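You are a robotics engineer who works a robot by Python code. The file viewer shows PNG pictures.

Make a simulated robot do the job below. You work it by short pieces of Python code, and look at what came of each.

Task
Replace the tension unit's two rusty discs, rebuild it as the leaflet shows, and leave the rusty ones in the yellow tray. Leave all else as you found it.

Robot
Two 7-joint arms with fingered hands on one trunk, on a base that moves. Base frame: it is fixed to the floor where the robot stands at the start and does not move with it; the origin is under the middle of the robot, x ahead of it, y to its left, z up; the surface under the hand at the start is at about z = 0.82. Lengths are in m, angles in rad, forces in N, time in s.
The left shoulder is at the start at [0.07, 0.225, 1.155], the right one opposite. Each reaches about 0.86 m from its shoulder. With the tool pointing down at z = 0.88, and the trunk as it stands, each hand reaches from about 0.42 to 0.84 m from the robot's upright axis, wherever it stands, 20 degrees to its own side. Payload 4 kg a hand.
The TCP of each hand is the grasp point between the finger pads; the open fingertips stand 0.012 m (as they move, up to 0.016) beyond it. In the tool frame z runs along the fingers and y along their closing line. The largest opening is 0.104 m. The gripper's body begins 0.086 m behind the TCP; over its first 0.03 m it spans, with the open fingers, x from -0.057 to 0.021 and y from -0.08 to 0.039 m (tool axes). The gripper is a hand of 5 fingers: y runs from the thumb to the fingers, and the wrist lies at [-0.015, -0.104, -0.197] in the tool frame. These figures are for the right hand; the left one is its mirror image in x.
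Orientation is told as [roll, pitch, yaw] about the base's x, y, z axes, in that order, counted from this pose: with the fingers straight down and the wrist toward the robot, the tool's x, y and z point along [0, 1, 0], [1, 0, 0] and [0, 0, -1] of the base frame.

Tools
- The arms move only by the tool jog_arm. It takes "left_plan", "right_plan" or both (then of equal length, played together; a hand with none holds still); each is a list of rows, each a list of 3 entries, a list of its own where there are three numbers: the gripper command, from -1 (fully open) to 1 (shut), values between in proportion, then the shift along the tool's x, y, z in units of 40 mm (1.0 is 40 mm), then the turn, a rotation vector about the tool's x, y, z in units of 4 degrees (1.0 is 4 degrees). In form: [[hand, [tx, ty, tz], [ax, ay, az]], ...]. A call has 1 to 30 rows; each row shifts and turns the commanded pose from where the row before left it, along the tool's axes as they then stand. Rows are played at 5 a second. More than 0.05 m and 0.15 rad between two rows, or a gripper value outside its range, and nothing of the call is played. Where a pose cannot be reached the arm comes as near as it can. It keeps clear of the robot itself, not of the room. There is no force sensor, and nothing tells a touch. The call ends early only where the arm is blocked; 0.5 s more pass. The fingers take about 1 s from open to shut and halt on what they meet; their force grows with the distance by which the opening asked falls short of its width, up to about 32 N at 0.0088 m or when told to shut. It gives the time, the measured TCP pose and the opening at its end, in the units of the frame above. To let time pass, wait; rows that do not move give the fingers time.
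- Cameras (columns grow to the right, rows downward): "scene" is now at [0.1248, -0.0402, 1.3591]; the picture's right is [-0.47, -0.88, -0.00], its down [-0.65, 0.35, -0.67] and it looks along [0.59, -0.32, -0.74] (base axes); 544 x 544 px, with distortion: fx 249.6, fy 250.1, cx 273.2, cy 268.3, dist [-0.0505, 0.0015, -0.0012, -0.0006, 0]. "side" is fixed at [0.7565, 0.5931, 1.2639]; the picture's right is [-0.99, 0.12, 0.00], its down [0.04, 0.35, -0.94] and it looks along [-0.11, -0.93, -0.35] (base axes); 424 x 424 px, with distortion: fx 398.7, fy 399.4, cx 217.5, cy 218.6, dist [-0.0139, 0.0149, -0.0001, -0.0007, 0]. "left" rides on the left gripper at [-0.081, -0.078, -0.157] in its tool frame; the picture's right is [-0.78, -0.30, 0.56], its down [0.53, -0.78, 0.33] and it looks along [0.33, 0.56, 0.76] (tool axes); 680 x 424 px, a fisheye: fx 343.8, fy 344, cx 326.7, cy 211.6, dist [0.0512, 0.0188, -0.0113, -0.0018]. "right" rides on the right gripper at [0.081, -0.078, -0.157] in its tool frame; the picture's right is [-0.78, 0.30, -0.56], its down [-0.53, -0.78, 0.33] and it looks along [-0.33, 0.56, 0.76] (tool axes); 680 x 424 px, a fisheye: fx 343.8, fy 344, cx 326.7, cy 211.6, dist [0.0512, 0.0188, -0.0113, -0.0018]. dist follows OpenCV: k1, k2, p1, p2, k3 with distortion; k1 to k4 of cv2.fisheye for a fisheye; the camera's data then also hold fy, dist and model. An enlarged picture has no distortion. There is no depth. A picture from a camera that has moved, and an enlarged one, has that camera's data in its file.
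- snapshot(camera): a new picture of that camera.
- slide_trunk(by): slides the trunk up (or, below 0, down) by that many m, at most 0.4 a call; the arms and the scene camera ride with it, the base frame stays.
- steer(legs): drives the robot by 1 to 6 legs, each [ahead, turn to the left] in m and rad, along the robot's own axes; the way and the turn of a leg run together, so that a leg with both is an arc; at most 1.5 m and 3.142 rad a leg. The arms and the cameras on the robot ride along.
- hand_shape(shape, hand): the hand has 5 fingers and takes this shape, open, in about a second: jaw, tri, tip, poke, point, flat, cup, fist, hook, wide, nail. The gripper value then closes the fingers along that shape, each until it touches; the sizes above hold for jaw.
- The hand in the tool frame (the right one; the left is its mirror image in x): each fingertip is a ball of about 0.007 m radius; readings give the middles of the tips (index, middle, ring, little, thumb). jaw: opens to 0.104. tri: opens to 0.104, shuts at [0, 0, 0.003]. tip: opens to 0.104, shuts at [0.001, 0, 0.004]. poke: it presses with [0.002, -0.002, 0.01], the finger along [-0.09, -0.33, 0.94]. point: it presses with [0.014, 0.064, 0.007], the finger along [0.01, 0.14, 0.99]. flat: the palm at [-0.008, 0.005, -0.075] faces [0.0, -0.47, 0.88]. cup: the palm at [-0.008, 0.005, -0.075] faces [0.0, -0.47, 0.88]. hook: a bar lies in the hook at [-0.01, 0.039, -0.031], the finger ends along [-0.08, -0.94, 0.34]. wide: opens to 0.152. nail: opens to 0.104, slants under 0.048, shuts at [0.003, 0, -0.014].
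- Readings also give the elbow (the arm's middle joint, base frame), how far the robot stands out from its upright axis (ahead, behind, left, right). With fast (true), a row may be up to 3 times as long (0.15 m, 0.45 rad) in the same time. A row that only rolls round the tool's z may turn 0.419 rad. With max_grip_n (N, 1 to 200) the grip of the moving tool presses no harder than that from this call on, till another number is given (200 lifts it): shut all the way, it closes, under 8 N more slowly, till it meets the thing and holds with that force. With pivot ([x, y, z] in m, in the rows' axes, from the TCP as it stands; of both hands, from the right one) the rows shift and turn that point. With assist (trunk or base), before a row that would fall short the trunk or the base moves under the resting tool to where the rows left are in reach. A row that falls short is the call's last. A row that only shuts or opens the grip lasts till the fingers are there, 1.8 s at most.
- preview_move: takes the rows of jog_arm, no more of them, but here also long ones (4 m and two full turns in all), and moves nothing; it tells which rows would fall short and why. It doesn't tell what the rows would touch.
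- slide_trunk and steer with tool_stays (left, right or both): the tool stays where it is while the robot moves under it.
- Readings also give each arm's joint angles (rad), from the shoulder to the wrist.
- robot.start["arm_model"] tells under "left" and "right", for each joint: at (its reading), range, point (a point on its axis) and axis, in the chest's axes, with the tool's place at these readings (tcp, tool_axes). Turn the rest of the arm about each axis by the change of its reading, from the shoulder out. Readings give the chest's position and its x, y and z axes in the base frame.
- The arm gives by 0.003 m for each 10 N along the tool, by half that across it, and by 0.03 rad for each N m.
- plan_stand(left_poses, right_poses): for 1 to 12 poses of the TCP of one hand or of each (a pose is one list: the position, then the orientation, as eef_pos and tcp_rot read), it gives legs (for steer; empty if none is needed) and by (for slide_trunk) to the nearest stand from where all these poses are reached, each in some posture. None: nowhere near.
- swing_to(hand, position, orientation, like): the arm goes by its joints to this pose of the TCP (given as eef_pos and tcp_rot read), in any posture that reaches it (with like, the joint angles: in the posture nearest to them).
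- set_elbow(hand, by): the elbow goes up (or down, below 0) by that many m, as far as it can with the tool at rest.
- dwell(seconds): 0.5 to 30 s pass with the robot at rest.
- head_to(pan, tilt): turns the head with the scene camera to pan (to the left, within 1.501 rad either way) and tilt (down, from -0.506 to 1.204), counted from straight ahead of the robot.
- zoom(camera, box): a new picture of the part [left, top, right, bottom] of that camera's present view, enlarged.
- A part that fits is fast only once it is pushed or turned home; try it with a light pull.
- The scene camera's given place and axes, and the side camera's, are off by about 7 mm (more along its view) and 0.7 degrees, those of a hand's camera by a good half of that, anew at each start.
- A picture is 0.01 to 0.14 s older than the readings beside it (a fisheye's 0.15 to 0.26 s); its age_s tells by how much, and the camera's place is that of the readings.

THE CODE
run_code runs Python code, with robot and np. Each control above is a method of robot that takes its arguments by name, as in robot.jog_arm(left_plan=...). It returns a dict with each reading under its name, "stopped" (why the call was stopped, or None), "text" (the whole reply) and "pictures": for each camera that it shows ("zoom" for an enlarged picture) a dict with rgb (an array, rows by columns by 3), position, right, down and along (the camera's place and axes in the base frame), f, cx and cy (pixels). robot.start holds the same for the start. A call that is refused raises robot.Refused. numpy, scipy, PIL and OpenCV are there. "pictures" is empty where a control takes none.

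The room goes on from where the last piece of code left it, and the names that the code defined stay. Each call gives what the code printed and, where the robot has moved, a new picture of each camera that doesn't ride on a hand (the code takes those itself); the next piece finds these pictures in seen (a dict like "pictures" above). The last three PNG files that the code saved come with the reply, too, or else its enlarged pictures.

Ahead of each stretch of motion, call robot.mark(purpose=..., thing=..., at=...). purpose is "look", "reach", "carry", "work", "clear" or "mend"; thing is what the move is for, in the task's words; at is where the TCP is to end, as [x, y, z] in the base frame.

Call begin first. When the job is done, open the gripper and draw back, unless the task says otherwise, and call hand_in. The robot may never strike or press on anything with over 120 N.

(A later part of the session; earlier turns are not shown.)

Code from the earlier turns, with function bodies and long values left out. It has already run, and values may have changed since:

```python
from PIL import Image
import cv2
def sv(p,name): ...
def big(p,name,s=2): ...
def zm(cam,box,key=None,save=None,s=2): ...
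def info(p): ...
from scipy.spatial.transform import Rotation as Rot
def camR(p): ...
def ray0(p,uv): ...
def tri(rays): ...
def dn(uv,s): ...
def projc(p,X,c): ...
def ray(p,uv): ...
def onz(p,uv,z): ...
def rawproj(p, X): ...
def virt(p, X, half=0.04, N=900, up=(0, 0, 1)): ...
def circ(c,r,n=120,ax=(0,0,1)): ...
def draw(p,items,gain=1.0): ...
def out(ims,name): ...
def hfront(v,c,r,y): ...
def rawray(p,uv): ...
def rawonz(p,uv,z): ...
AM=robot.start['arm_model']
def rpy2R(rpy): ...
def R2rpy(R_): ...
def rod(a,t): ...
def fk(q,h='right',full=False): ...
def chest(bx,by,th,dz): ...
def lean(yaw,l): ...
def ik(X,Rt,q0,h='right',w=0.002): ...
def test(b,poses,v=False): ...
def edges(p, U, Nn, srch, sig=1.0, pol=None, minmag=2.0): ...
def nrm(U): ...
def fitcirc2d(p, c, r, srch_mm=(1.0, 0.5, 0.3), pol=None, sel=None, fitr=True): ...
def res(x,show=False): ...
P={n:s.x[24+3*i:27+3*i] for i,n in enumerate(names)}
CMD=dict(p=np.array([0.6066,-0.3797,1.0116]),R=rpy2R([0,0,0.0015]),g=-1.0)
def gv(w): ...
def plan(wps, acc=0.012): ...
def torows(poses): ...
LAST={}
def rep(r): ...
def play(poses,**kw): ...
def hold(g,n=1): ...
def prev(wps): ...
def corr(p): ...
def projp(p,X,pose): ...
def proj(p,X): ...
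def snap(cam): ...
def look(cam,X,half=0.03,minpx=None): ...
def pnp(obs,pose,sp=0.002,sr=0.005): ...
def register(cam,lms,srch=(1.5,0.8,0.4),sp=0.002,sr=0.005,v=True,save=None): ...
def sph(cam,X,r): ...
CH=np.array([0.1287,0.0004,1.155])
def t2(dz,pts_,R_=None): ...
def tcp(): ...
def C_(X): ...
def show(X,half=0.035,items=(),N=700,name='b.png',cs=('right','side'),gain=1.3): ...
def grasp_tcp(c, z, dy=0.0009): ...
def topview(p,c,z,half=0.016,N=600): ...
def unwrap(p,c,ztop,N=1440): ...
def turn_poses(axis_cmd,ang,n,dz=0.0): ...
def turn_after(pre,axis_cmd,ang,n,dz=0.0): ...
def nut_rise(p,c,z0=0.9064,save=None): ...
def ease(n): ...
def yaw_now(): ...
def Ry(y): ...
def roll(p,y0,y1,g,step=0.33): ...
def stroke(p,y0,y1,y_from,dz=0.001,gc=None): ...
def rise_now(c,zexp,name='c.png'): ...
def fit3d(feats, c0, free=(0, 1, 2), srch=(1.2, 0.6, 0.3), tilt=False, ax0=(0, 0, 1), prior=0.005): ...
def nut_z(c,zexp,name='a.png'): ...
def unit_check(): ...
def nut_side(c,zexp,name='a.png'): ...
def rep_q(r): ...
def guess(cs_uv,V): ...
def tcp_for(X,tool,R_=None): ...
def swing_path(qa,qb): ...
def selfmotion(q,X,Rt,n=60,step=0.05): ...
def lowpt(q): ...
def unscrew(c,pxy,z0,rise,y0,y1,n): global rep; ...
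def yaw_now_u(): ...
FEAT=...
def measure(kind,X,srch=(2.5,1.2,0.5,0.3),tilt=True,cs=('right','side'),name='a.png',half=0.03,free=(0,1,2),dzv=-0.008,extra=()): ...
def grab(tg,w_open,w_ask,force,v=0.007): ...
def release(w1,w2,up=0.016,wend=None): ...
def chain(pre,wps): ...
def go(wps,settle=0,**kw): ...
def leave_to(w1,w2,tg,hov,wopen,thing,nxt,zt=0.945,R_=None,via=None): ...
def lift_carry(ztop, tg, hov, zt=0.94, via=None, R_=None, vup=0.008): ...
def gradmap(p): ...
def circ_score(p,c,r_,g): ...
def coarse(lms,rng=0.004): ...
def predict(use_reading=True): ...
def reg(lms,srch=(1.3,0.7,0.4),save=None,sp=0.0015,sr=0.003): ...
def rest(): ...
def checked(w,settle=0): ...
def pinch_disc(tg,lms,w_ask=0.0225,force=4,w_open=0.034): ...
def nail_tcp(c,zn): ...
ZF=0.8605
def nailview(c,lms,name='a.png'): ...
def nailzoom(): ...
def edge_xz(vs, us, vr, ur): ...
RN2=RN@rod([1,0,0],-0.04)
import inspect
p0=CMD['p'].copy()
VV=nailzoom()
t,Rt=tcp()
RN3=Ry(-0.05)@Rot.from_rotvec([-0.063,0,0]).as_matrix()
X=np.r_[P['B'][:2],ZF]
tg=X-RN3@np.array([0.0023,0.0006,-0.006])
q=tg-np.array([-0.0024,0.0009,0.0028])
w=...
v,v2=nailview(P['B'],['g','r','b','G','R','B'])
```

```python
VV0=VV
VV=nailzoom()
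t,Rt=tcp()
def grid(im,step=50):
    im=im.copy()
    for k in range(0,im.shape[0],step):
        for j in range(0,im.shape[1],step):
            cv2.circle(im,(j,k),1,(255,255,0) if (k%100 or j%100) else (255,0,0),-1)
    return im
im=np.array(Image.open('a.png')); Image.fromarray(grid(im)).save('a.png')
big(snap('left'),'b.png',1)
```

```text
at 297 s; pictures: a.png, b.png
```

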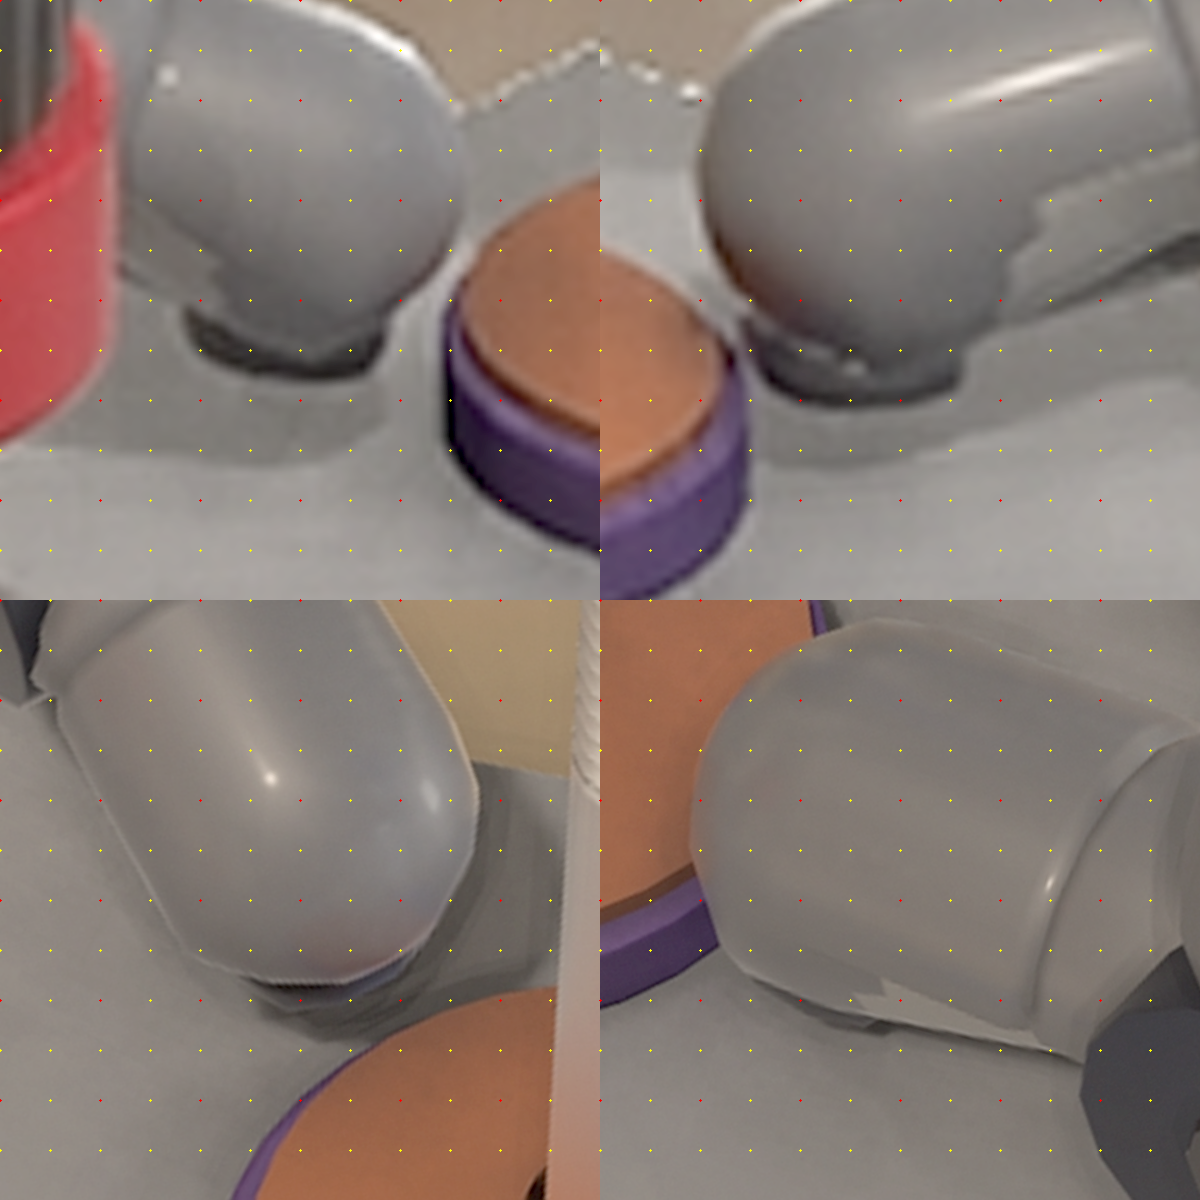

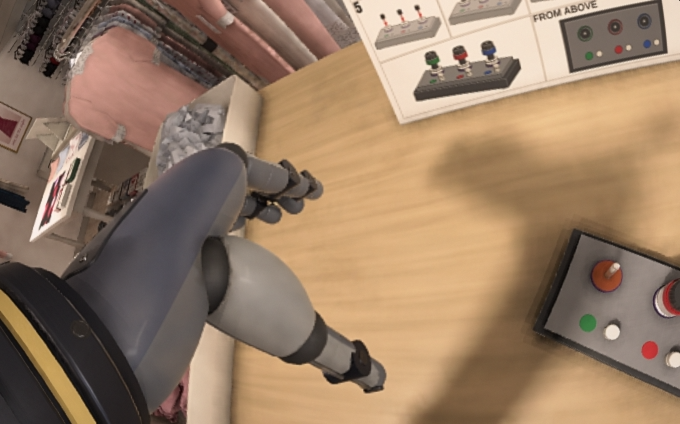

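```python
from scipy.optimize import least_squares
obs={0:dict(bs=[(400,45),(440,85),(463,130),(470,180),(455,235),(425,280),(392,310),(315,362)],
            bh=[(475,170),(480,205),(470,255),(445,305),(420,345),(380,368),(335,384),(270,380),(200,355)],
            ns=[(183,312),(190,340),(215,365),(260,378),(310,382),(360,378),(380,360),(388,330)],
            nh=[(255,385),(300,410),(340,405),(390,385),(415,355)]),
     1:dict(bs=[(140,45),(108,110),(100,170),(112,235),(145,295),(200,340),(270,365)],
            bh=[(280,17),(190,45),(135,95),(100,160),(90,235),(108,300),(140,365)],
            ns=[(143,320),(150,355),(175,392),(220,407),(280,406),(340,395),(362,378),(365,350)],
            nh=[(170,388),(225,418),(270,435),(290,432)])}
def rayell(o,d,c,A):
    o2=A@(o-c); d2=A@d; d2=d2/np.linalg.norm(d2); m=o2-(o2@d2)*d2; n=np.linalg.norm(m)
    return (n-1)/np.linalg.norm(A.T@(m/n))
t,Rt=tcp(); tips=t+np.array(LAST['right_fingertips'])[[0,4]]@Rt.T
NF={}
for k in (0,1):
    rb=[ray(VV[k][0],u) for u in obs[k]['bs']]+[ray(VV[k][1],u) for u in obs[k]['bh']]
    f=least_squares(lambda x:[rayell(o,d,tips[k]+x[:3]/1000,np.eye(3)/(x[3]/1000))*1000 for o,d in rb],[0,0,0,7.])
    cb=tips[k]+f.x[:3]/1000
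    print('ball',k,'tool',np.round(Rt.T@(cb-t)*1000,2),'r',round(f.x[3],2),'over felt',round((cb[2]-ZF)*1000,2),'rms',np.round(np.std(f.fun),2))
    rn=[ray(VV[k][0],u) for u in obs[k]['ns']]+[ray(VV[k][1],u) for u in obs[k]['nh']]
    def res(x):
        Rn=Rt@Rot.from_rotvec([x[5],x[6],0]).as_matrix(); A=np.diag(1/np.array([x[3],x[4],x[7]])*1000)@Rn.T; c=cb+Rt@x[:3]/1000
        return [rayell(o,d,c,A)*1000/0.12 for o,d in rn]+[x[0]/1,x[1]/2,(x[2]-7)/2,(x[3]-5)/2,(x[4]-4.2)/1,x[5]/0.3,x[6]/0.15,(x[7]-0.8)/0.3]
    f=least_squares(res,[0,0,7,5,4.2,0,0,0.8]); x=f.x
    Rn=Rt@Rot.from_rotvec([x[5],x[6],0]).as_matrix(); c=cb+Rt@x[:3]/1000; e=c+Rn[:,1]*x[4]/1000*(-1 if k==0 else 1)
    sd=np.sqrt(np.diag(np.linalg.inv(f.jac.T@f.jac)))
    print(' nail',np.round(x,2),'sd',np.round(sd,2),'centre over felt',round((c[2]-ZF)*1000,2),'edge over felt',round((e[2]-ZF)*1000,2),'edge tool',np.round(Rt.T@(e-t)*1000,2),'rms',np.round(np.std(f.fun),2))
Xf=np.r_[P['B'][:2],ZF]
for cam in ('side','right'):
    p=look(cam,Xf,0.025)
    NF[cam]=p
print(FEAT.keys())
```

```text
ball 0 tool [  1.81  21.55 -12.47] r 7.09 over felt 8.03 rms 0.19
 nail [-0.8  -0.53  7.22  4.38  4.3  -0.06  0.02  0.8 ] sd [0.16 0.07 0.11 0.23 0.08 0.02 0.05 0.29] centre over felt 0.8 edge over felt 0.26 edge tool [ 1.02 16.73 -4.98] rms 0.81
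ball 1 tool [  1.72 -21.3  -14.53] r 8.03 over felt 7.44 rms 0.11
 nail [-0.24 -0.54  5.19  6.37  7.06  0.5  -0.22  0.81] sd [0.72 0.29 0.54 0.7  0.36 0.06 0.1  0.3 ] centre over felt 2.22 edge over felt -0.72 edge tool [  1.11 -15.62  -6.01] rms 1.95
dict_keys(['nut', 'cap', 'up', 'low', 'spring'])
at 297 s; pictures: 1010_zoom.png, 1011_zoom.png
```

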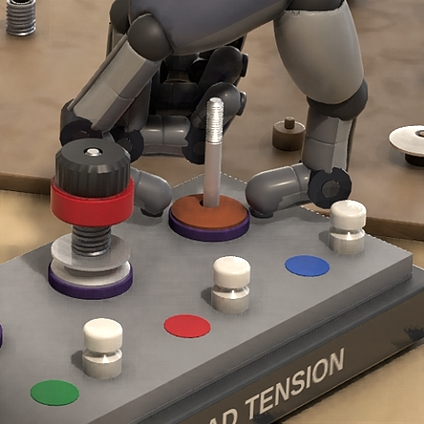

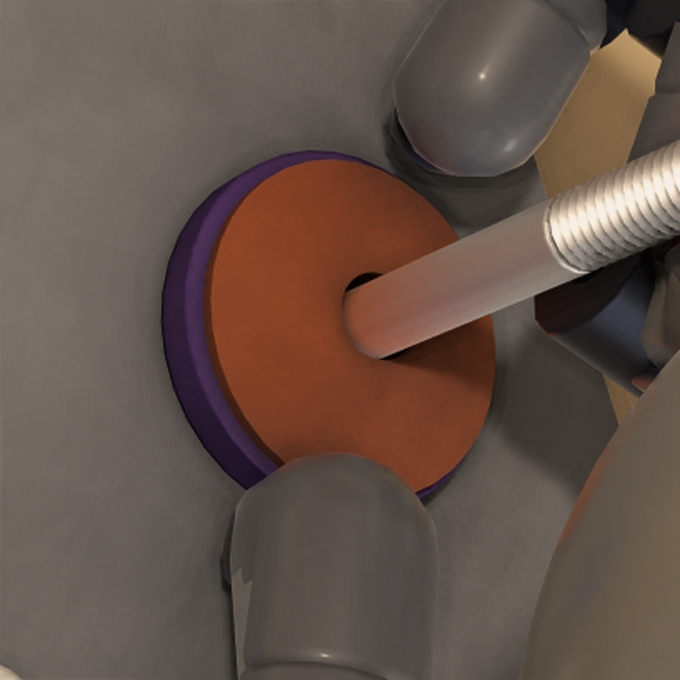

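```python
k=1
rb=[ray(VV[k][0],u) for u in obs[k]['bs']]+[ray(VV[k][1],u) for u in obs[k]['bh']]
f=least_squares(lambda x:[rayell(o,d,tips[k]+x[:3]/1000,np.eye(3)/(x[3]/1000))*1000 for o,d in rb],[0,0,0,7.]); cb=tips[k]+f.x[:3]/1000
for use_h in (0,1):
    rn=[ray(VV[k][0],u) for u in obs[k]['ns']]+([ray(VV[k][1],u) for u in obs[k]['nh']] if use_h else [])
    def res(x):
        Rn=Rt@Rot.from_rotvec([x[5],x[6],0]).as_matrix(); A=np.diag(1/np.array([x[3],x[4],x[7]])*1000)@Rn.T; c=cb+Rt@x[:3]/1000
        return [rayell(o,d,c,A)*1000/0.15 for o,d in rn]+[x[0]/1,x[1]/2,(x[2]-8.2)/0.3,(x[3]-4.6)/0.4,(x[4]-4.5)/0.4,x[5]/0.3,x[6]/0.2,(x[7]-0.8)/0.2]
    f=least_squares(res,[0,0,8.2,4.6,4.5,0,0,0.8],loss='soft_l1'); x=f.x
    Rn=Rt@Rot.from_rotvec([x[5],x[6],0]).as_matrix(); c=cb+Rt@x[:3]/1000; e=c+Rn[:,1]*x[4]/1000
    print(' nail',np.round(x,2),'centre over felt',round((c[2]-ZF)*1000,2),'edge over felt',round((e[2]-ZF)*1000,2),'edge tool',np.round(Rt.T@(e-t)*1000,2),np.round(f.fun,1))
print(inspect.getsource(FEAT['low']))
f=measure('low',np.r_[P['B'][:2],ZF+0.0012],tilt=False,name='a.png',half=0.02,dzv=0)
print(ZF)
```

```text
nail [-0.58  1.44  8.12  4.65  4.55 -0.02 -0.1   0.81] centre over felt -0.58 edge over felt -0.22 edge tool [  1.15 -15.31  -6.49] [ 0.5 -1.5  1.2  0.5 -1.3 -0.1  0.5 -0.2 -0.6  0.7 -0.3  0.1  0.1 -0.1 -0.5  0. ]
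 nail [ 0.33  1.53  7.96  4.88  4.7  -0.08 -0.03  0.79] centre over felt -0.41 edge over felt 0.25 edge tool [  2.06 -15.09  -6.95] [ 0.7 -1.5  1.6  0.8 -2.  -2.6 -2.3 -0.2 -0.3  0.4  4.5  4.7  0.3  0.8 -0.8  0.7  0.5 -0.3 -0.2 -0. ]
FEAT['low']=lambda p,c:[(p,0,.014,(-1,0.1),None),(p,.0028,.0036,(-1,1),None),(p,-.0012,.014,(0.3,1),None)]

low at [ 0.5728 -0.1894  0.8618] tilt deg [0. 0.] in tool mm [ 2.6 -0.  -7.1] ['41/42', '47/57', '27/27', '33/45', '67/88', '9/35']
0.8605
at 297 s; pictures: a.png
```

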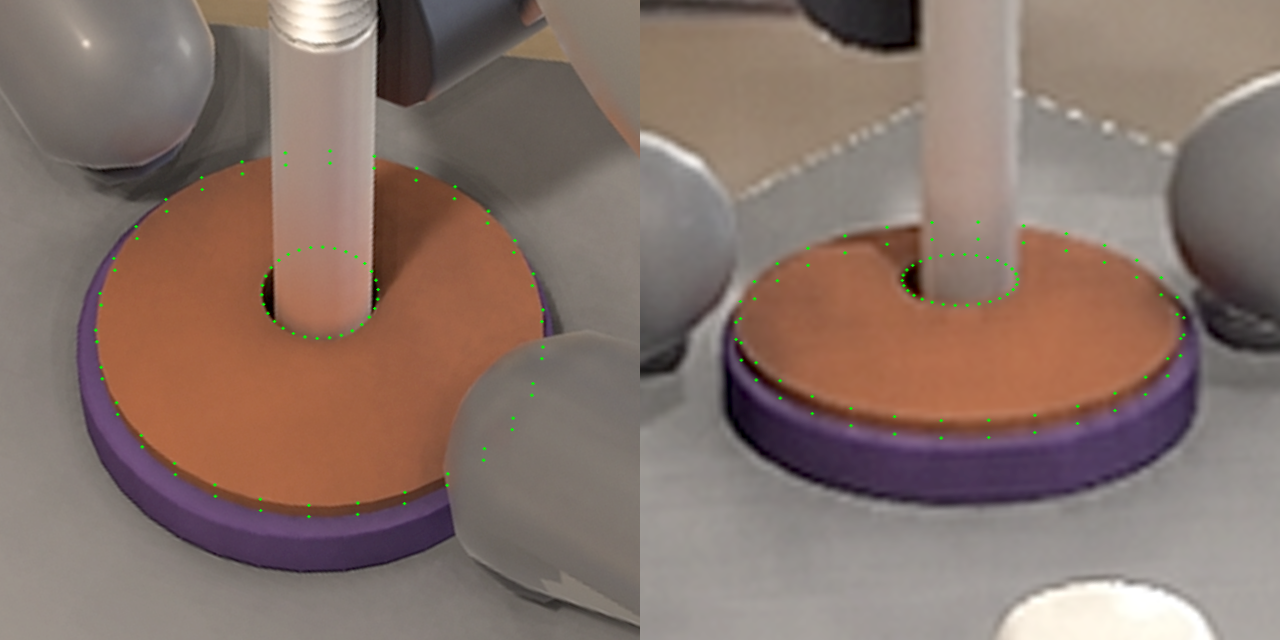

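```python
p=CMD['p']+[-0.0015,0.0010,-0.0004]
play([(p,CMD['R'],CMD['g'])]); rest()
v,v2=nailview(P['B'],['g','r','b','G','R','B']); print(LAST['right_opening'],LAST['right_fingertips'])
```

```text
t 297.4 cmd [ 0.5727 -0.191   0.8522] err mm [ 0.8 -0.1  0.4] rot [ 0.002  0.001 -0.001] open 0.0262 stopped None chest z 1.1573
  tips [[2.1, 21.2, -13.3], [-9.2, -3.6, -46.5], [1.4, -21.2, -14.6]] q [1.236, 1.028, -1.66, 2.358, 0.466, -1.363, 1.543]
   ["right joints allow a turn about the tool's z of: [1.396, -4.363]"]
right shift mm [-0.06  0.23  0.85] rot mrad [-0.2  1.1 -1.2] {'g': 0.11, 'r': 0.04, 'b': 0.05, 'G': 0.11, 'R': 0.06, 'B': 0.04}
  true tcp [ 0.5706 -0.1908  0.8546] off [-2.02  0.19  2.43] dR mrad [1.3 0.6 0.3] coarse [0.4 0.2]
post in tool [ 2.1  1.7 -5.8]
0.0262 [[0.0021, 0.0212, -0.0133], [-0.0092, -0.0036, -0.0465], [-0.0249, -0.0069, -0.0548], [-0.0365, -0.0088, -0.0612], [0.0014, -0.0212, -0.0146]]
at 298 s; pictures: scene, side, a.png
```

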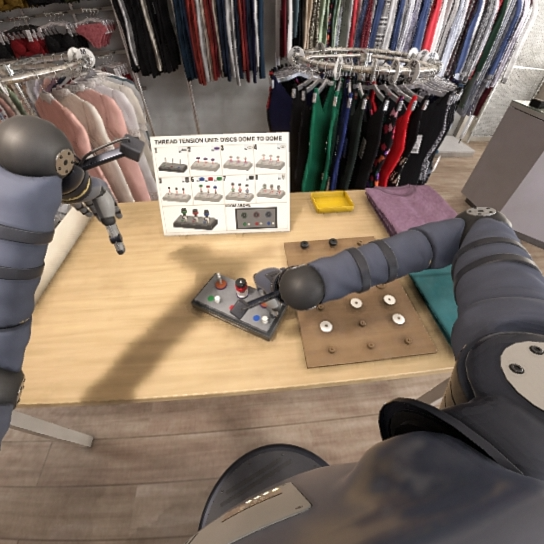

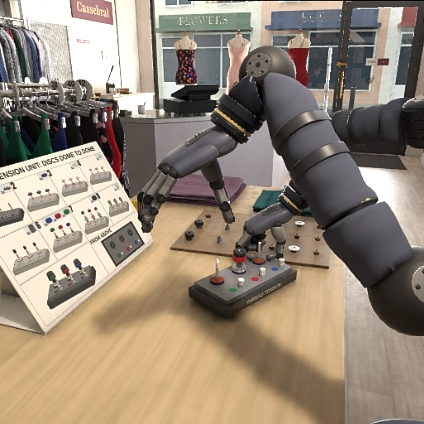

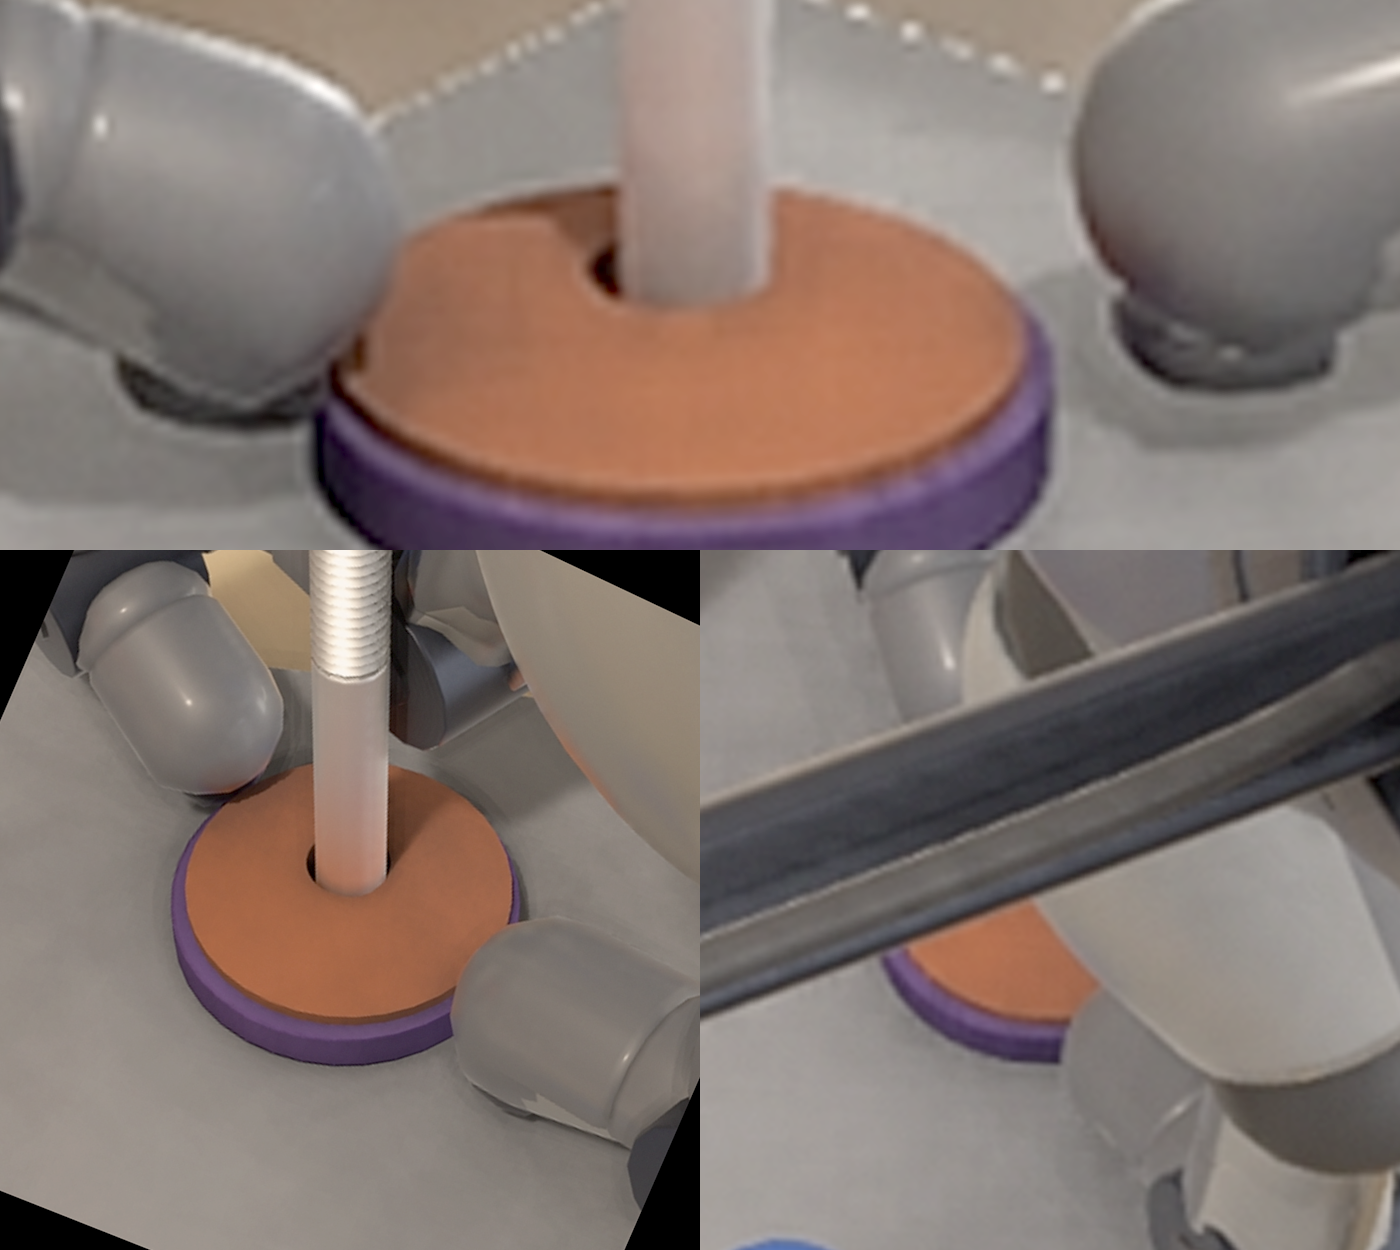

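```python
p=CMD['p']+[0.0003,0.0,-0.0006]
play([(p,CMD['R'],gv(0.02)),(p,CMD['R'],gv(0.014)),(p,CMD['R'],gv(0.014))],max_grip_n=6); rest()
v,v2=nailview(P['B'],['g','r','b','G','R','B']); print(LAST['right_opening'],LAST['right_fingertips'])
```

```text
t 299.6 cmd [ 0.573  -0.191   0.8516] err mm [ 0.3 -1.4  1.8] rot [0.002 0.002 0.   ] open 0.0208 stopped None chest z 1.1536
  tips [[3.4, 17.3, -14.2], [-8.8, -2.3, -57.6], [1.7, -18.3, -15.2]] q [1.278, 1.028, -1.695, 2.361, 0.478, -1.358, 1.557]
   ["right joints allow a turn about the tool's z of: [1.396, -4.363]"]
right shift mm [ 0.43  0.01 -0.25] rot mrad [-0.1  0.6 -1.6] {'g': 0.1, 'r': 0.03, 'b': 0.06, 'G': 0.09, 'R': 0.07, 'B': 0.04}
  true tcp [ 0.5709 -0.1911  0.8541] off [-2.07 -0.13  2.5 ] dR mrad [ 1.4  0.1 -0.1] coarse [ 0.4 -0.6]
post in tool [ 2.4  1.5 -6.3]
0.0207 [[0.0034, 0.0173, -0.0142], [-0.0094, -0.0032, -0.0592], [-0.0243, -0.0057, -0.0655], [-0.0369, -0.006, -0.0699], [0.0017, -0.0183, -0.0152]]
at 300 s; pictures: scene, side, a.png
```

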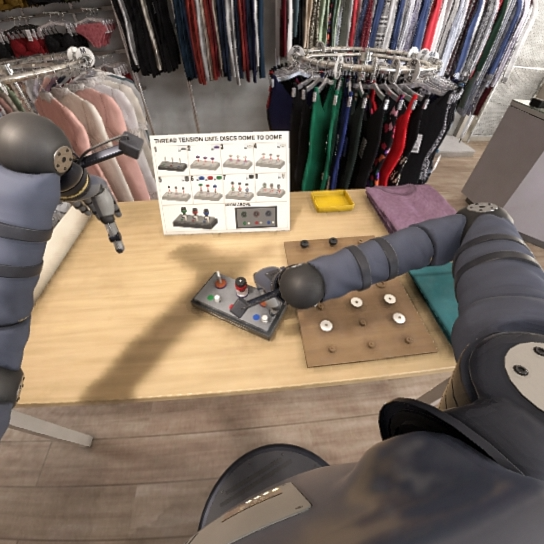

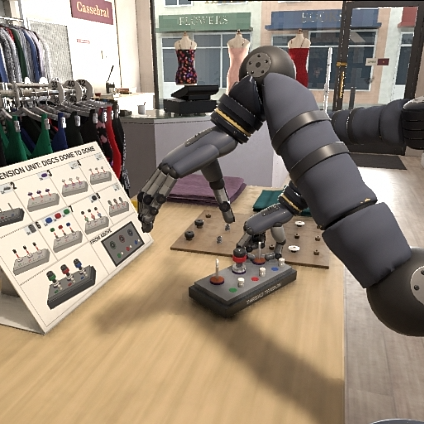

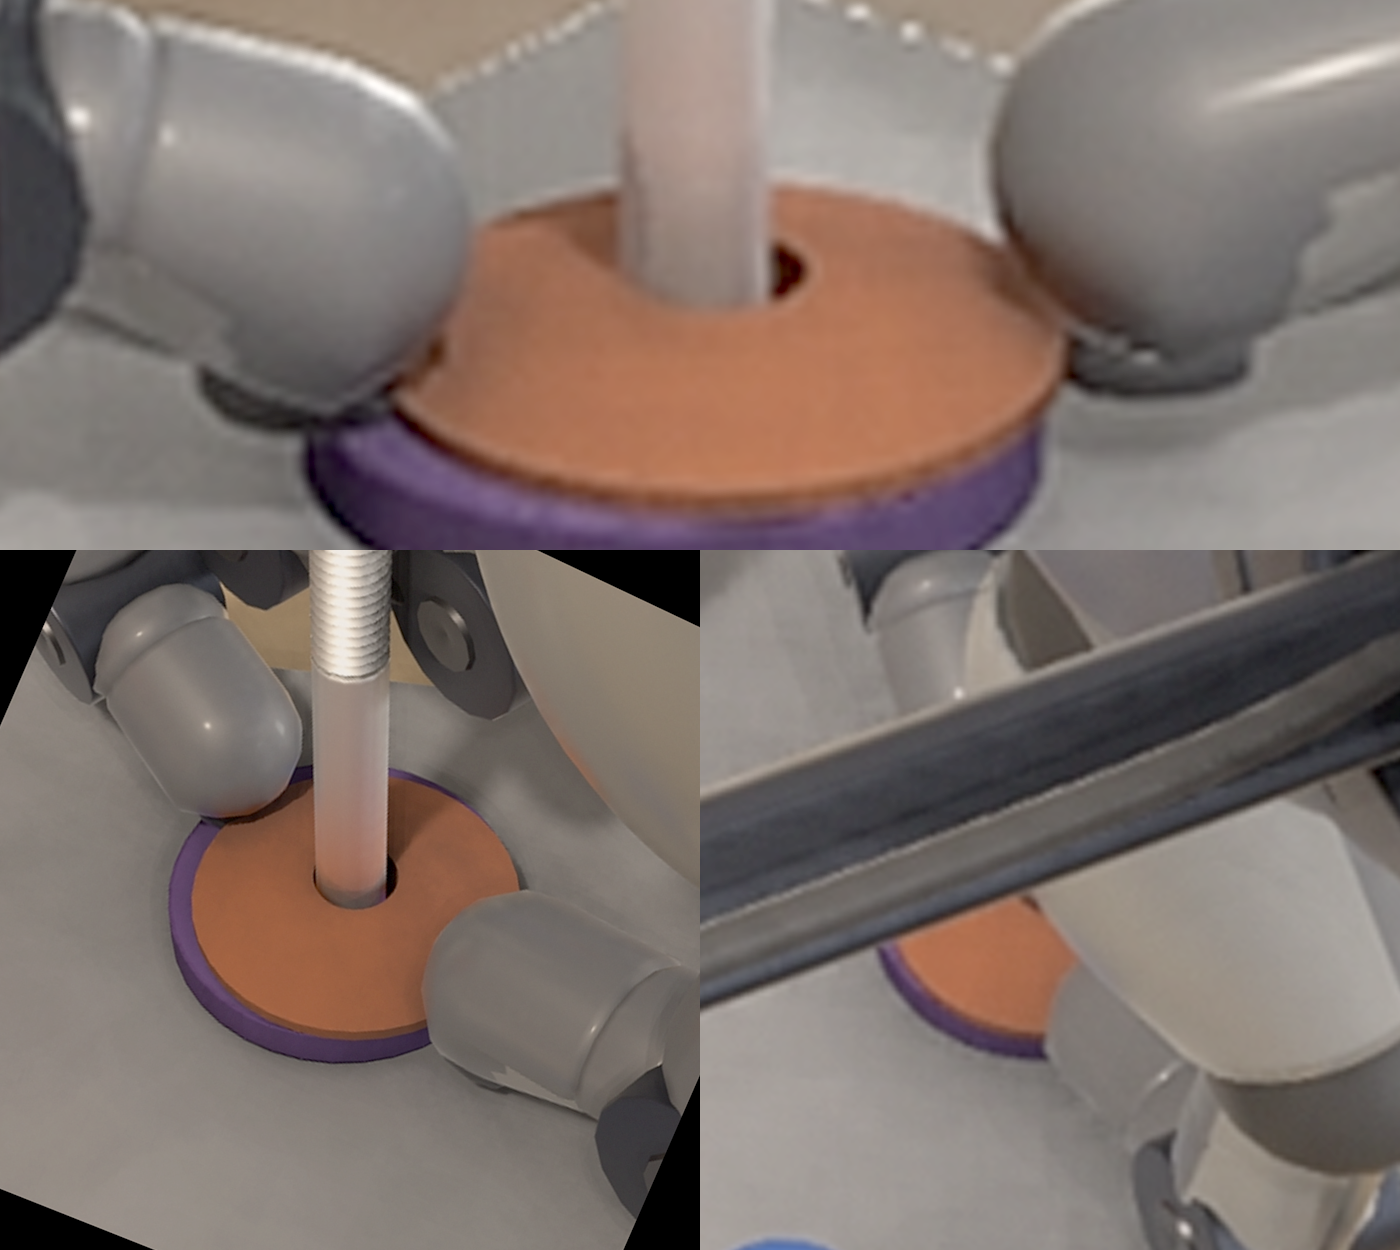

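```python
robot.mark(purpose='carry',thing='rusty disc',at=[0.883,-0.582,0.835])
p0=CMD['p'].copy()
w=[dict(p=p0+[0.0006,0.0,0.006],v=0.004),dict(p=p0+[0.0006,-0.0003,0.024],v=0.007)]
checked(w)
reg(['g','r','b','G','R','B'])
t,Rt=tcp(); X=t+Rt@np.array([0.0023,0.0008,-0.0075])
f=measure('low',X,tilt=True,name='a.png',half=0.03,dzv=-0.005)
print('off post',np.round((f['c']-P['B'])[:2]*1000,2),LAST['right_opening'])
```

```text
t 301.4 cmd [ 0.5736 -0.1913  0.8756] err mm [ 1.4 -0.3  2.2] rot [0.002 0.002 0.002] open 0.0196 stopped None chest z 1.1536
  tips [[3.2, 17.4, -13.5], [-9.4, -3.2, -59.2], [1.7, -18.3, -15.2]] q [1.323, 1.038, -1.651, 2.388, 0.559, -1.389, 1.527]
   ["right joints allow a turn about the tool's z of: [1.396, -4.363]"]
right shift mm [ 0.32 -0.15 -0.08] rot mrad [ 0.9  1.2 -0.6] {'g': 0.1, 'r': 0.04, 'b': 0.09, 'G': 0.07, 'R': 0.07, 'B': 0.02}
  true tcp [ 0.5719 -0.1908  0.8782] off [-1.62  0.43  2.64] dR mrad [2.4 0.7 0.9] coarse [ 0.6 -0.4]
low at [ 0.572  -0.1881  0.8859] tilt deg [ 2.2 -2.3] in tool mm [ 2.8  0.4 -7.6] ['37/40', '69/81', '24/24', '14/45', '65/87', '35/36']
off post [-0.09  0.68] 0.0194
at 302 s; pictures: scene, side, a.png
```

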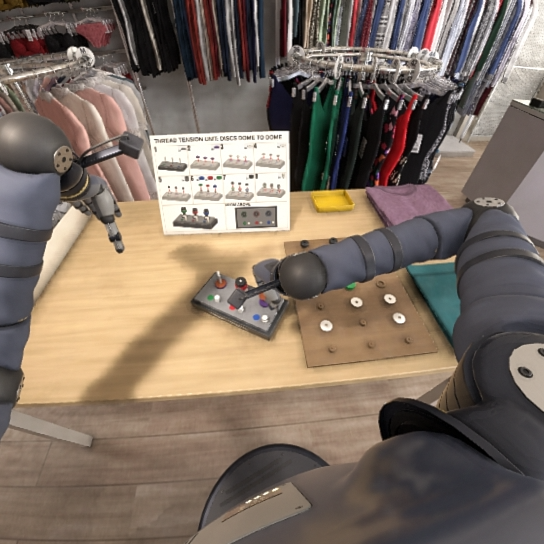

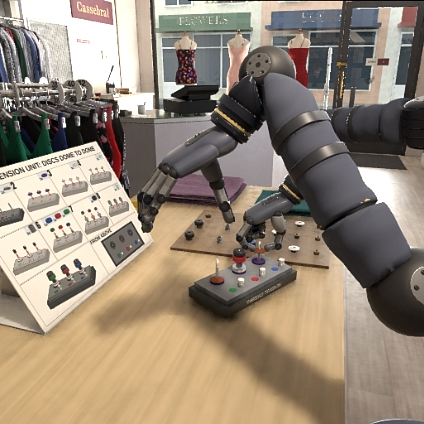

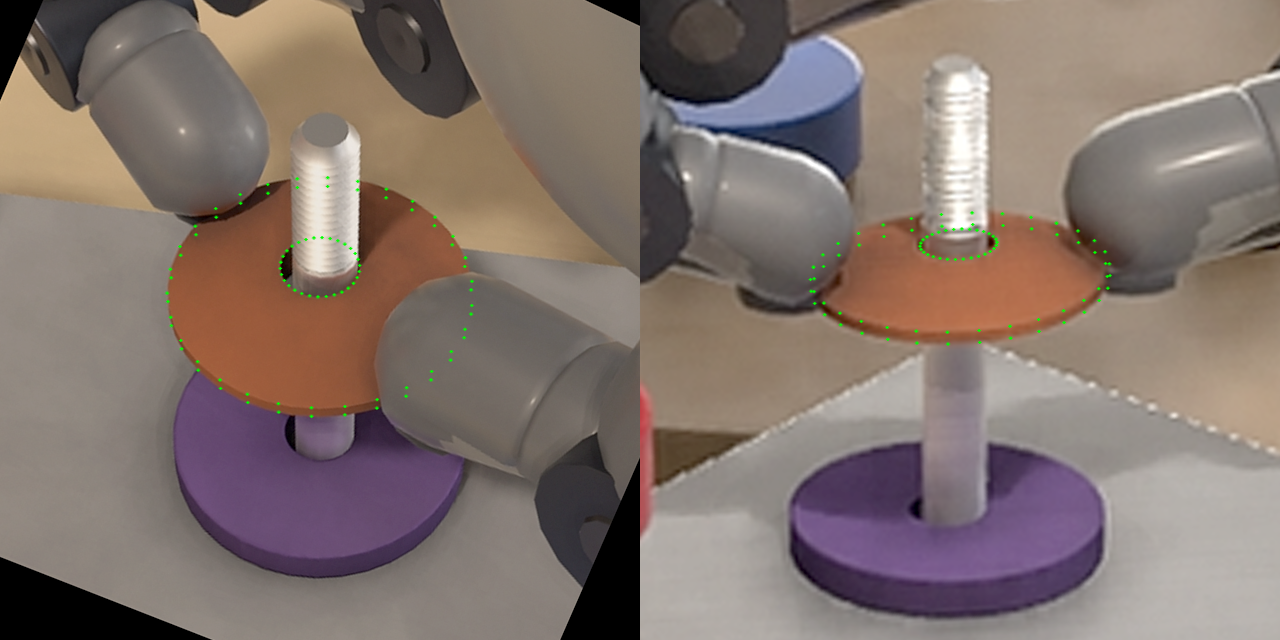

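```python
TC=np.array([(0.855,-0.543),(0.9525,-0.582),(0.905,-0.705),(0.808,-0.669)])
pts=np.vstack([np.c_[np.linspace(TC[i],TC[(i+1)%4],8),np.full(8,0.8475)] for i in range(4)])
snap('scene')
V=show(np.array([0.88,-0.625,0.835]),0.1,items=[pts],name='a.png',cs=('scene','side'),gain=1.0)
print(CH)
```

```text
[0.1287 0.0004 1.155 ]
at 302 s; pictures: a.png
```

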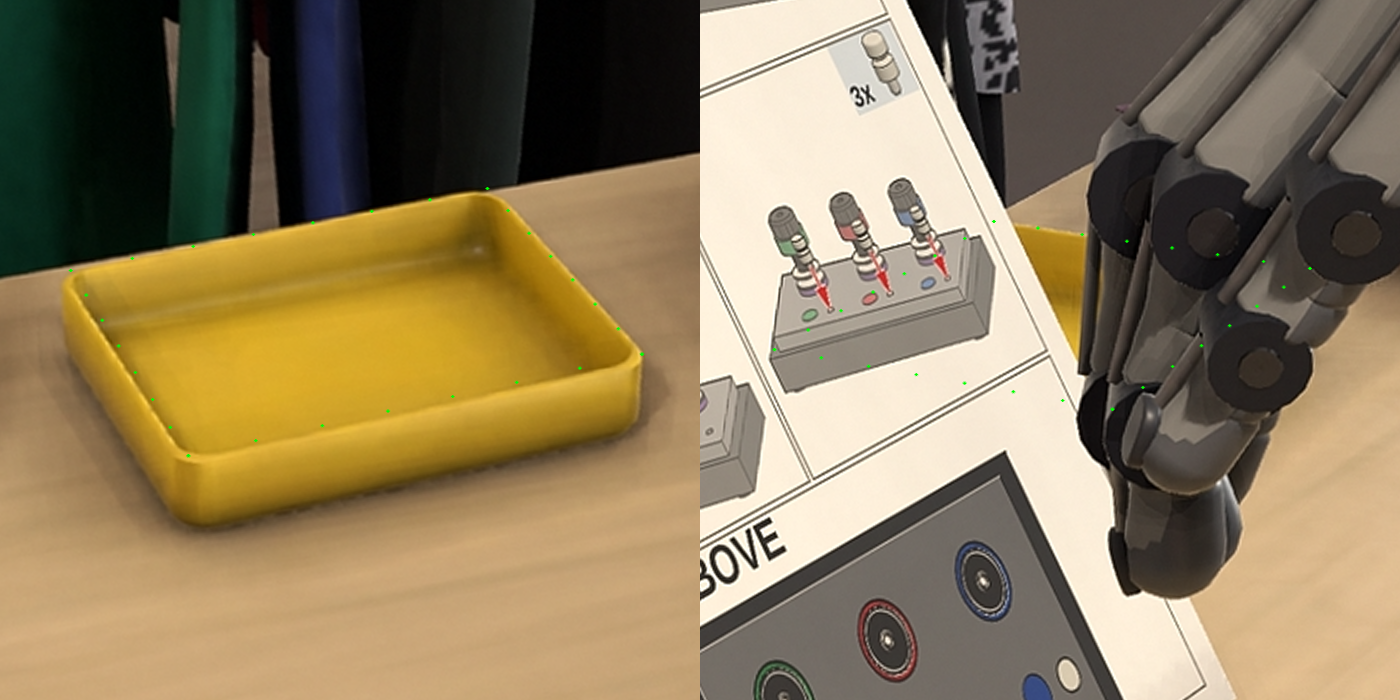

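```python
def capsule(a,b,ra,rb,n=6): return [(np.array(a)+(np.array(b)-np.array(a))*s,ra+(rb-ra)*s) for s in np.linspace(0,1,n)]
def nailhand(op=0.0):
    o=op/2
    S=capsule((1.7,-18.5-o,-15),(1.7,-44.5-o,-17.5),9,8.6)+capsule((1.7,-44.5-o,-17.5),(0,-47,-52),8.6,11)+capsule((0,-47,-52),(-3,-45,-90),11,18)
    S+=capsule((3,17.4+o,-13),(3,34.5+o,-16),8,7.5)+capsule((3,34.5+o,-16),(3,48+o/2,-39),7.5,9)+capsule((3,48,-39),(5,30,-80),9,12)
    S+=capsule((-11,15,-38),(-45,12,-48),9,9)+capsule((-11,35,-50),(-45,28,-60),9,9)
    return np.array([s[0] for s in S])/1000,np.array([s[1] for s in S])/1000
tc=TC.mean(0); ex=((TC[1]-TC[0])+(TC[2]-TC[3]))/2; ey=((TC[0]-TC[3])+(TC[1]-TC[2]))/2; hx=np.linalg.norm(ex)/2; hy=np.linalg.norm(ey)/2; ex/=2*hx; ey/=2*hy
print(tc,hx,hy,ex,ey)
ZFL=0.8255; ZRIM=0.8475
DT=np.array([0.0028,0.0004,-0.0072])
def tray_clear(Xd,R_):
    t=Xd-R_@DT; m=1
    for op in (0,12):
        C,r=nailhand(op); W=t+C@R_.T; u=(W[:,:2]-tc)@ex; v_=(W[:,:2]-tc)@ey
        din=np.minimum(hx-0.003-np.abs(u),hy-0.003-np.abs(v_)); dw=np.where(din>0,din,np.maximum(-din-0.003,0))
        d=np.hypot(dw,np.maximum(W[:,2]-ZRIM,0))-r; m=min(m,d.min()); 
    return m
def low_z(R_):
    C,r=nailhand(6); return ((C-DT)@R_.T)[:,2].__sub__(r).min()
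qn=np.array(LAST['right_joint angles'])
X_,R__,pts_,ax_=fk(qn,full=True); print(np.round(pts_,3),X_)
sh=pts_[1]; 
ds=[]
for q4 in np.linspace(*AM['right']['range'][3],12):
    q=qn.copy(); q[3]=q4; pp=fk(q,full=True)[2]; ds.append((round(q4,2),round(np.linalg.norm(pp[5]-pp[1]),3)))
print(ds, AM['right']['range'])
```

```text
[ 0.8801 -0.6248] 0.05211480715689159 0.06658230339211764 [ 0.933  -0.3598] [0.3548 0.9349]
[[ 0.07  -0.155  0.   ]
 [ 0.07  -0.225  0.   ]
 [ 0.119 -0.31  -0.012]
 [ 0.249 -0.499 -0.047]
 [ 0.287 -0.407 -0.063]
 [ 0.328 -0.201 -0.086]
 [ 0.364 -0.203 -0.128]] [ 0.4446 -0.1914 -0.2769]
[(np.float64(0.03), np.float64(0.641)), (np.float64(0.26), np.float64(0.64)), (np.float64(0.49), np.float64(0.631)), (np.float64(0.71), np.float64(0.614)), (np.float64(0.94), np.float64(0.589)), (np.float64(1.16), np.float64(0.557)), (np.float64(1.39), np.float64(0.518)), (np.float64(1.61), np.float64(0.472)), (np.float64(1.84), np.float64(0.42)), (np.float64(2.06), np.float64(0.363)), (np.float64(2.29), np.float64(0.302)), (np.float64(2.51), np.float64(0.237))] [[-1.15192, 2.96706], [-0.40143, 2.56563], [-2.56563, 2.56563], [0.03491, 2.51327], [-2.86234, 2.86234], [-2.00713, 2.00713], [-3.00197, 3.00197]]
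at 302 s; pictures: none, as the robot has not moved
```

```python
WR=R__.T@(pts_[5]-X_); print(WR)
SH=CH+sh
res_=[]
for yaw in np.arange(-1.6,0.61,0.1):
  for L in np.arange(0.1,0.62,0.05):
    for ld in (-0.53,):
      ax=np.array([np.sin(ld),-np.cos(ld),0]); R_=rod(ax,L)@Ry(yaw)
      lz=low_z(R_); zd=max(ZFL+0.004-lz,ZFL+0.004+0.014*np.sin(L))
      for u in np.arange(-0.03,0.031,0.005):
        for v_ in np.arange(-0.04,0.046,0.005):
          Xd=np.r_[tc+u*ex+v_*ey,zd]; t=Xd-R_@DT
          dw=np.linalg.norm(t+R_@WR-SH)
          if dw>0.632: continue
          c=tray_clear(Xd,R_)
          if c>0.002: res_.append((c,zd-ZFL,yaw,L,u,v_,dw))
res_=np.array(res_); print(len(res_))
if len(res_):
    print(np.round(res_[np.argsort(-res_[:,0])[:25]],3))
```

```text
[-0.015  -0.1045 -0.1973]
0
at 302 s; pictures: none, as the robot has not moved
```

```python
def search(dzt,dmax=0.633,cmin=0.004):
    SH=CH+sh+[0,0,dzt]; res_=[]
    for yaw in np.arange(-1.5,0.61,0.15):
      for L in np.arange(0.1,0.62,0.05):
          ld=-0.53; ax=np.array([np.sin(ld),-np.cos(ld),0]); R_=rod(ax,L)@Ry(yaw)
          lz=low_z(R_); z0=max(ZFL+0.004-lz,ZFL+0.004+0.014*np.sin(L))
          for u in np.arange(-0.025,0.026,0.005):
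            for v_ in np.arange(-0.04,0.041,0.01):
              for zd in np.arange(z0,0.87,0.003):
                Xd=np.r_[tc+u*ex+v_*ey,zd]; t=Xd-R_@DT
                dw=np.linalg.norm(t+R_@WR-SH)
                if dw>dmax+0.01: break
                if dw>dmax: continue
                c=tray_clear(Xd,R_)
                if c>cmin: res_.append((zd-ZFL,c,yaw,L,u,v_,dw)); break
    res_=np.array(res_); return res_[np.argsort(res_[:,0])]
for dzt in (0,-0.1):
    r_=search(dzt); print(dzt,len(r_)); print(np.round(r_[:12],3))
```

```text
0 876
[[ 0.033  0.004 -0.75   0.2   -0.025  0.04   0.632]
 [ 0.033  0.005 -0.6    0.2   -0.025  0.04   0.632]
 [ 0.035  0.005 -0.9    0.25  -0.025  0.04   0.629]
 [ 0.035  0.005 -0.9    0.25  -0.025  0.     0.633]
 [ 0.035  0.005 -0.9    0.25  -0.025  0.01   0.632]
 [ 0.035  0.005 -0.9    0.25  -0.025  0.03   0.63 ]
 [ 0.035  0.005 -0.9    0.25  -0.025  0.02   0.631]
 [ 0.035  0.006 -0.3    0.25  -0.025  0.04   0.632]
 [ 0.035  0.005 -0.75   0.25  -0.025  0.03   0.627]
 [ 0.035  0.005 -0.75   0.25  -0.025  0.02   0.628]
 [ 0.035  0.005 -0.75   0.25  -0.02   0.04   0.63 ]
 [ 0.035  0.005 -0.75   0.25  -0.02   0.02   0.633]]
-0.1 2667
[[ 0.023  0.005 -0.9    0.45   0.015  0.02   0.632]
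 [ 0.023  0.006 -1.35   0.6    0.005 -0.02   0.631]
 [ 0.023  0.006 -1.35   0.6    0.005  0.     0.629]
 [ 0.023  0.006 -1.35   0.6    0.005 -0.01   0.63 ]
 [ 0.023  0.006 -1.35   0.6    0.005 -0.03   0.632]
 [ 0.024  0.007 -1.05   0.5    0.015  0.01   0.633]
 [ 0.024  0.006 -1.2    0.55   0.01  -0.01   0.631]
 [ 0.024  0.006 -1.2    0.55   0.01   0.01   0.63 ]
 [ 0.024  0.006 -1.2    0.55   0.01  -0.02   0.632]
 [ 0.024  0.006 -1.2    0.55   0.01   0.     0.63 ]
 [ 0.024  0.005 -0.6    0.45   0.02   0.03   0.633]
 [ 0.024  0.004 -1.35   0.55   0.    -0.03   0.631]]
at 302 s; pictures: none, as the robot has not moved
```

```python
sc=snap('scene'); sd=snap('side')
def tri_raw(us,ud,X0):
    f=least_squares(lambda X:np.r_[rawproj(sc,[X])[0]-us,rawproj(sd,[X])[0]-ud],X0); return f.x,np.round(f.fun,1)
LT=tri_raw((289.5,130),(96.5,143),[0.9,-0.43,1.05]); LB=tri_raw((290,229),(155,240),[0.82,-0.4,0.83]); print(LT,LB)
def tray_pose(u,v_,h,yaw,L):
    ld=-0.53; R_=rod(np.array([np.sin(ld),-np.cos(ld),0]),L)@Ry(yaw); Xd=np.r_[tc+u*ex+v_*ey,ZFL+h]; t=Xd-R_@DT
    print('tcp',np.round(t,4),'wrist',round(np.linalg.norm(t+R_@WR-SH),3),'clear',round(tray_clear(Xd,R_),4),'cam',np.round(t+R_@[0.081,-0.078,-0.157],3)); return t,R_
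t1,R1_=tray_pose(-0.015,0.028,0.038,-0.6,0.29)
t2_,R2_=tray_pose(-0.015,-0.008,0.039,-0.65,0.33)
p0=CMD['p'].copy(); q=C_(t1)
w=[dict(p=p0+[0,-0.0005,0.008],v=0.006),dict(p=p0+[0,-0.0006,0.028],v=0.006),dict(p=p0+[0,-0.0006,0.055],v=0.02,c=0.02),dict(p=np.r_[q[:2]-[0.012,-0.015],0.925],R=R1_,v=0.04,c=0.04),dict(p=q+[0,0,0.022],v=0.02)]
ps=plan(w); print(len(ps))
a,b=LB[0],LT[0]
def dseg(X): s=np.clip((X-a)@(b-a)/((b-a)@(b-a)),0,1); return np.linalg.norm(X-a-s*(b-a))
print(min(dseg(p+R_@[0.081,-0.078,-0.157]) for p,R_,g in ps),min(dseg(p+R_@[0.01,0.055,-0.04]) for p,R_,g in ps))
prev(w)
```

```text
(array([ 0.9482, -0.467 ,  1.0845]), array([ 0.1,  1.5, -0.4, -1.3])) (array([ 0.81  , -0.3995,  0.8312]), array([-0. ,  0.4, -0.2, -0.3]))
tcp [ 0.876  -0.5963  0.8564] wrist 0.631 clear 0.0051 cam [ 0.821 -0.464  0.986]
tcp [ 0.8633 -0.63    0.8575] wrist 0.632 clear 0.0043 cam [ 0.81  -0.494  0.984]
23
0.07724179988912026 0.07435197125919431
23 rows every row is in reach
right fingertips at the last pose, as now bent (base frame): [[0.89, -0.601, 0.894], [0.857, -0.593, 0.933], [0.845, -0.605, 0.938], [0.836, -0.613, 0.942], [0.862, -0.582, 0.886]]
at 302 s; pictures: scene, side
```

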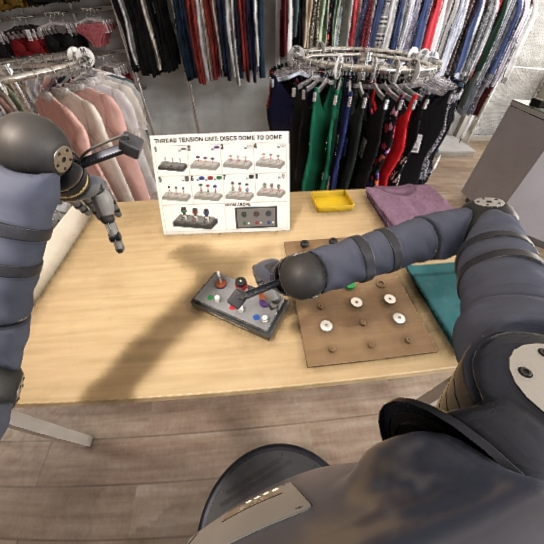

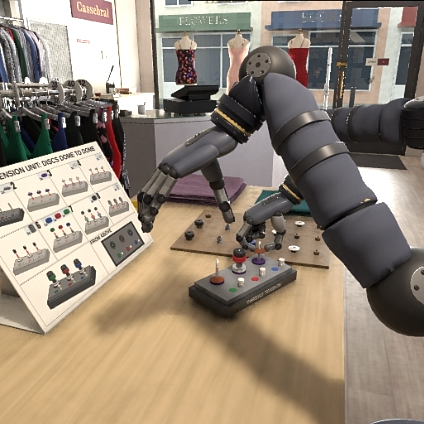

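```python
p0=CMD['p'].copy(); q=C_(t1)
r=go([dict(p=p0+[0,-0.0005,0.008],v=0.006),dict(p=p0+[0,-0.0006,0.030],v=0.006)])
if LAST['right_opening']>0.0175:
    p1=CMD['p'].copy()
    w=[dict(p=p1+[0,0,0.025],v=0.02,c=0.02),dict(p=np.r_[q[:2]-[0.012,-0.015],0.925],R=R1_,v=0.04,c=0.04),dict(p=q+[0,0,0.022],v=0.02)]
    checked(w)
else: rest()
predict(); t,Rt=tcp(); print(t,LAST['right_opening'])
snap('scene')
V=show(np.array([0.88,-0.615,0.845]),0.09,items=[pts],name='a.png',cs=('right','scene'),gain=1.1)
```

```text
t 303.6 cmd [ 0.5736 -0.1919  0.9056] err mm [-0.2  1.1  0.8] rot [0.002 0.002 0.002] open 0.0194 stopped None chest z 1.1536
  tips [[3.2, 17.4, -13.5], [-9.4, -3.2, -59.2], [1.7, -18.3, -15.2]] q [1.379, 1.049, -1.597, 2.417, 0.658, -1.431, 1.496]
   ["right joints allow a turn about the tool's z of: [1.396, -4.363]"]
t 307.5 cmd [ 0.8776 -0.5967  0.8758] err mm [-0.2 -0.6  0.4] rot [0.004 0.004 0.002] open 0.0194 stopped None chest z 1.1554
  tips [[3.4, 16.8, -14.2], [-9.4, -3.2, -59.2], [3.1, -18.2, -15.0]] q [1.325, 0.757, -1.473, 0.536, 0.981, -0.552, 0.737]
   ["right joints allow a turn about the tool's z of: [0.524, 0.0]"]
[ 0.8755 -0.5964  0.8777] 0.0194
at 308 s; pictures: scene, side, a.png
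```

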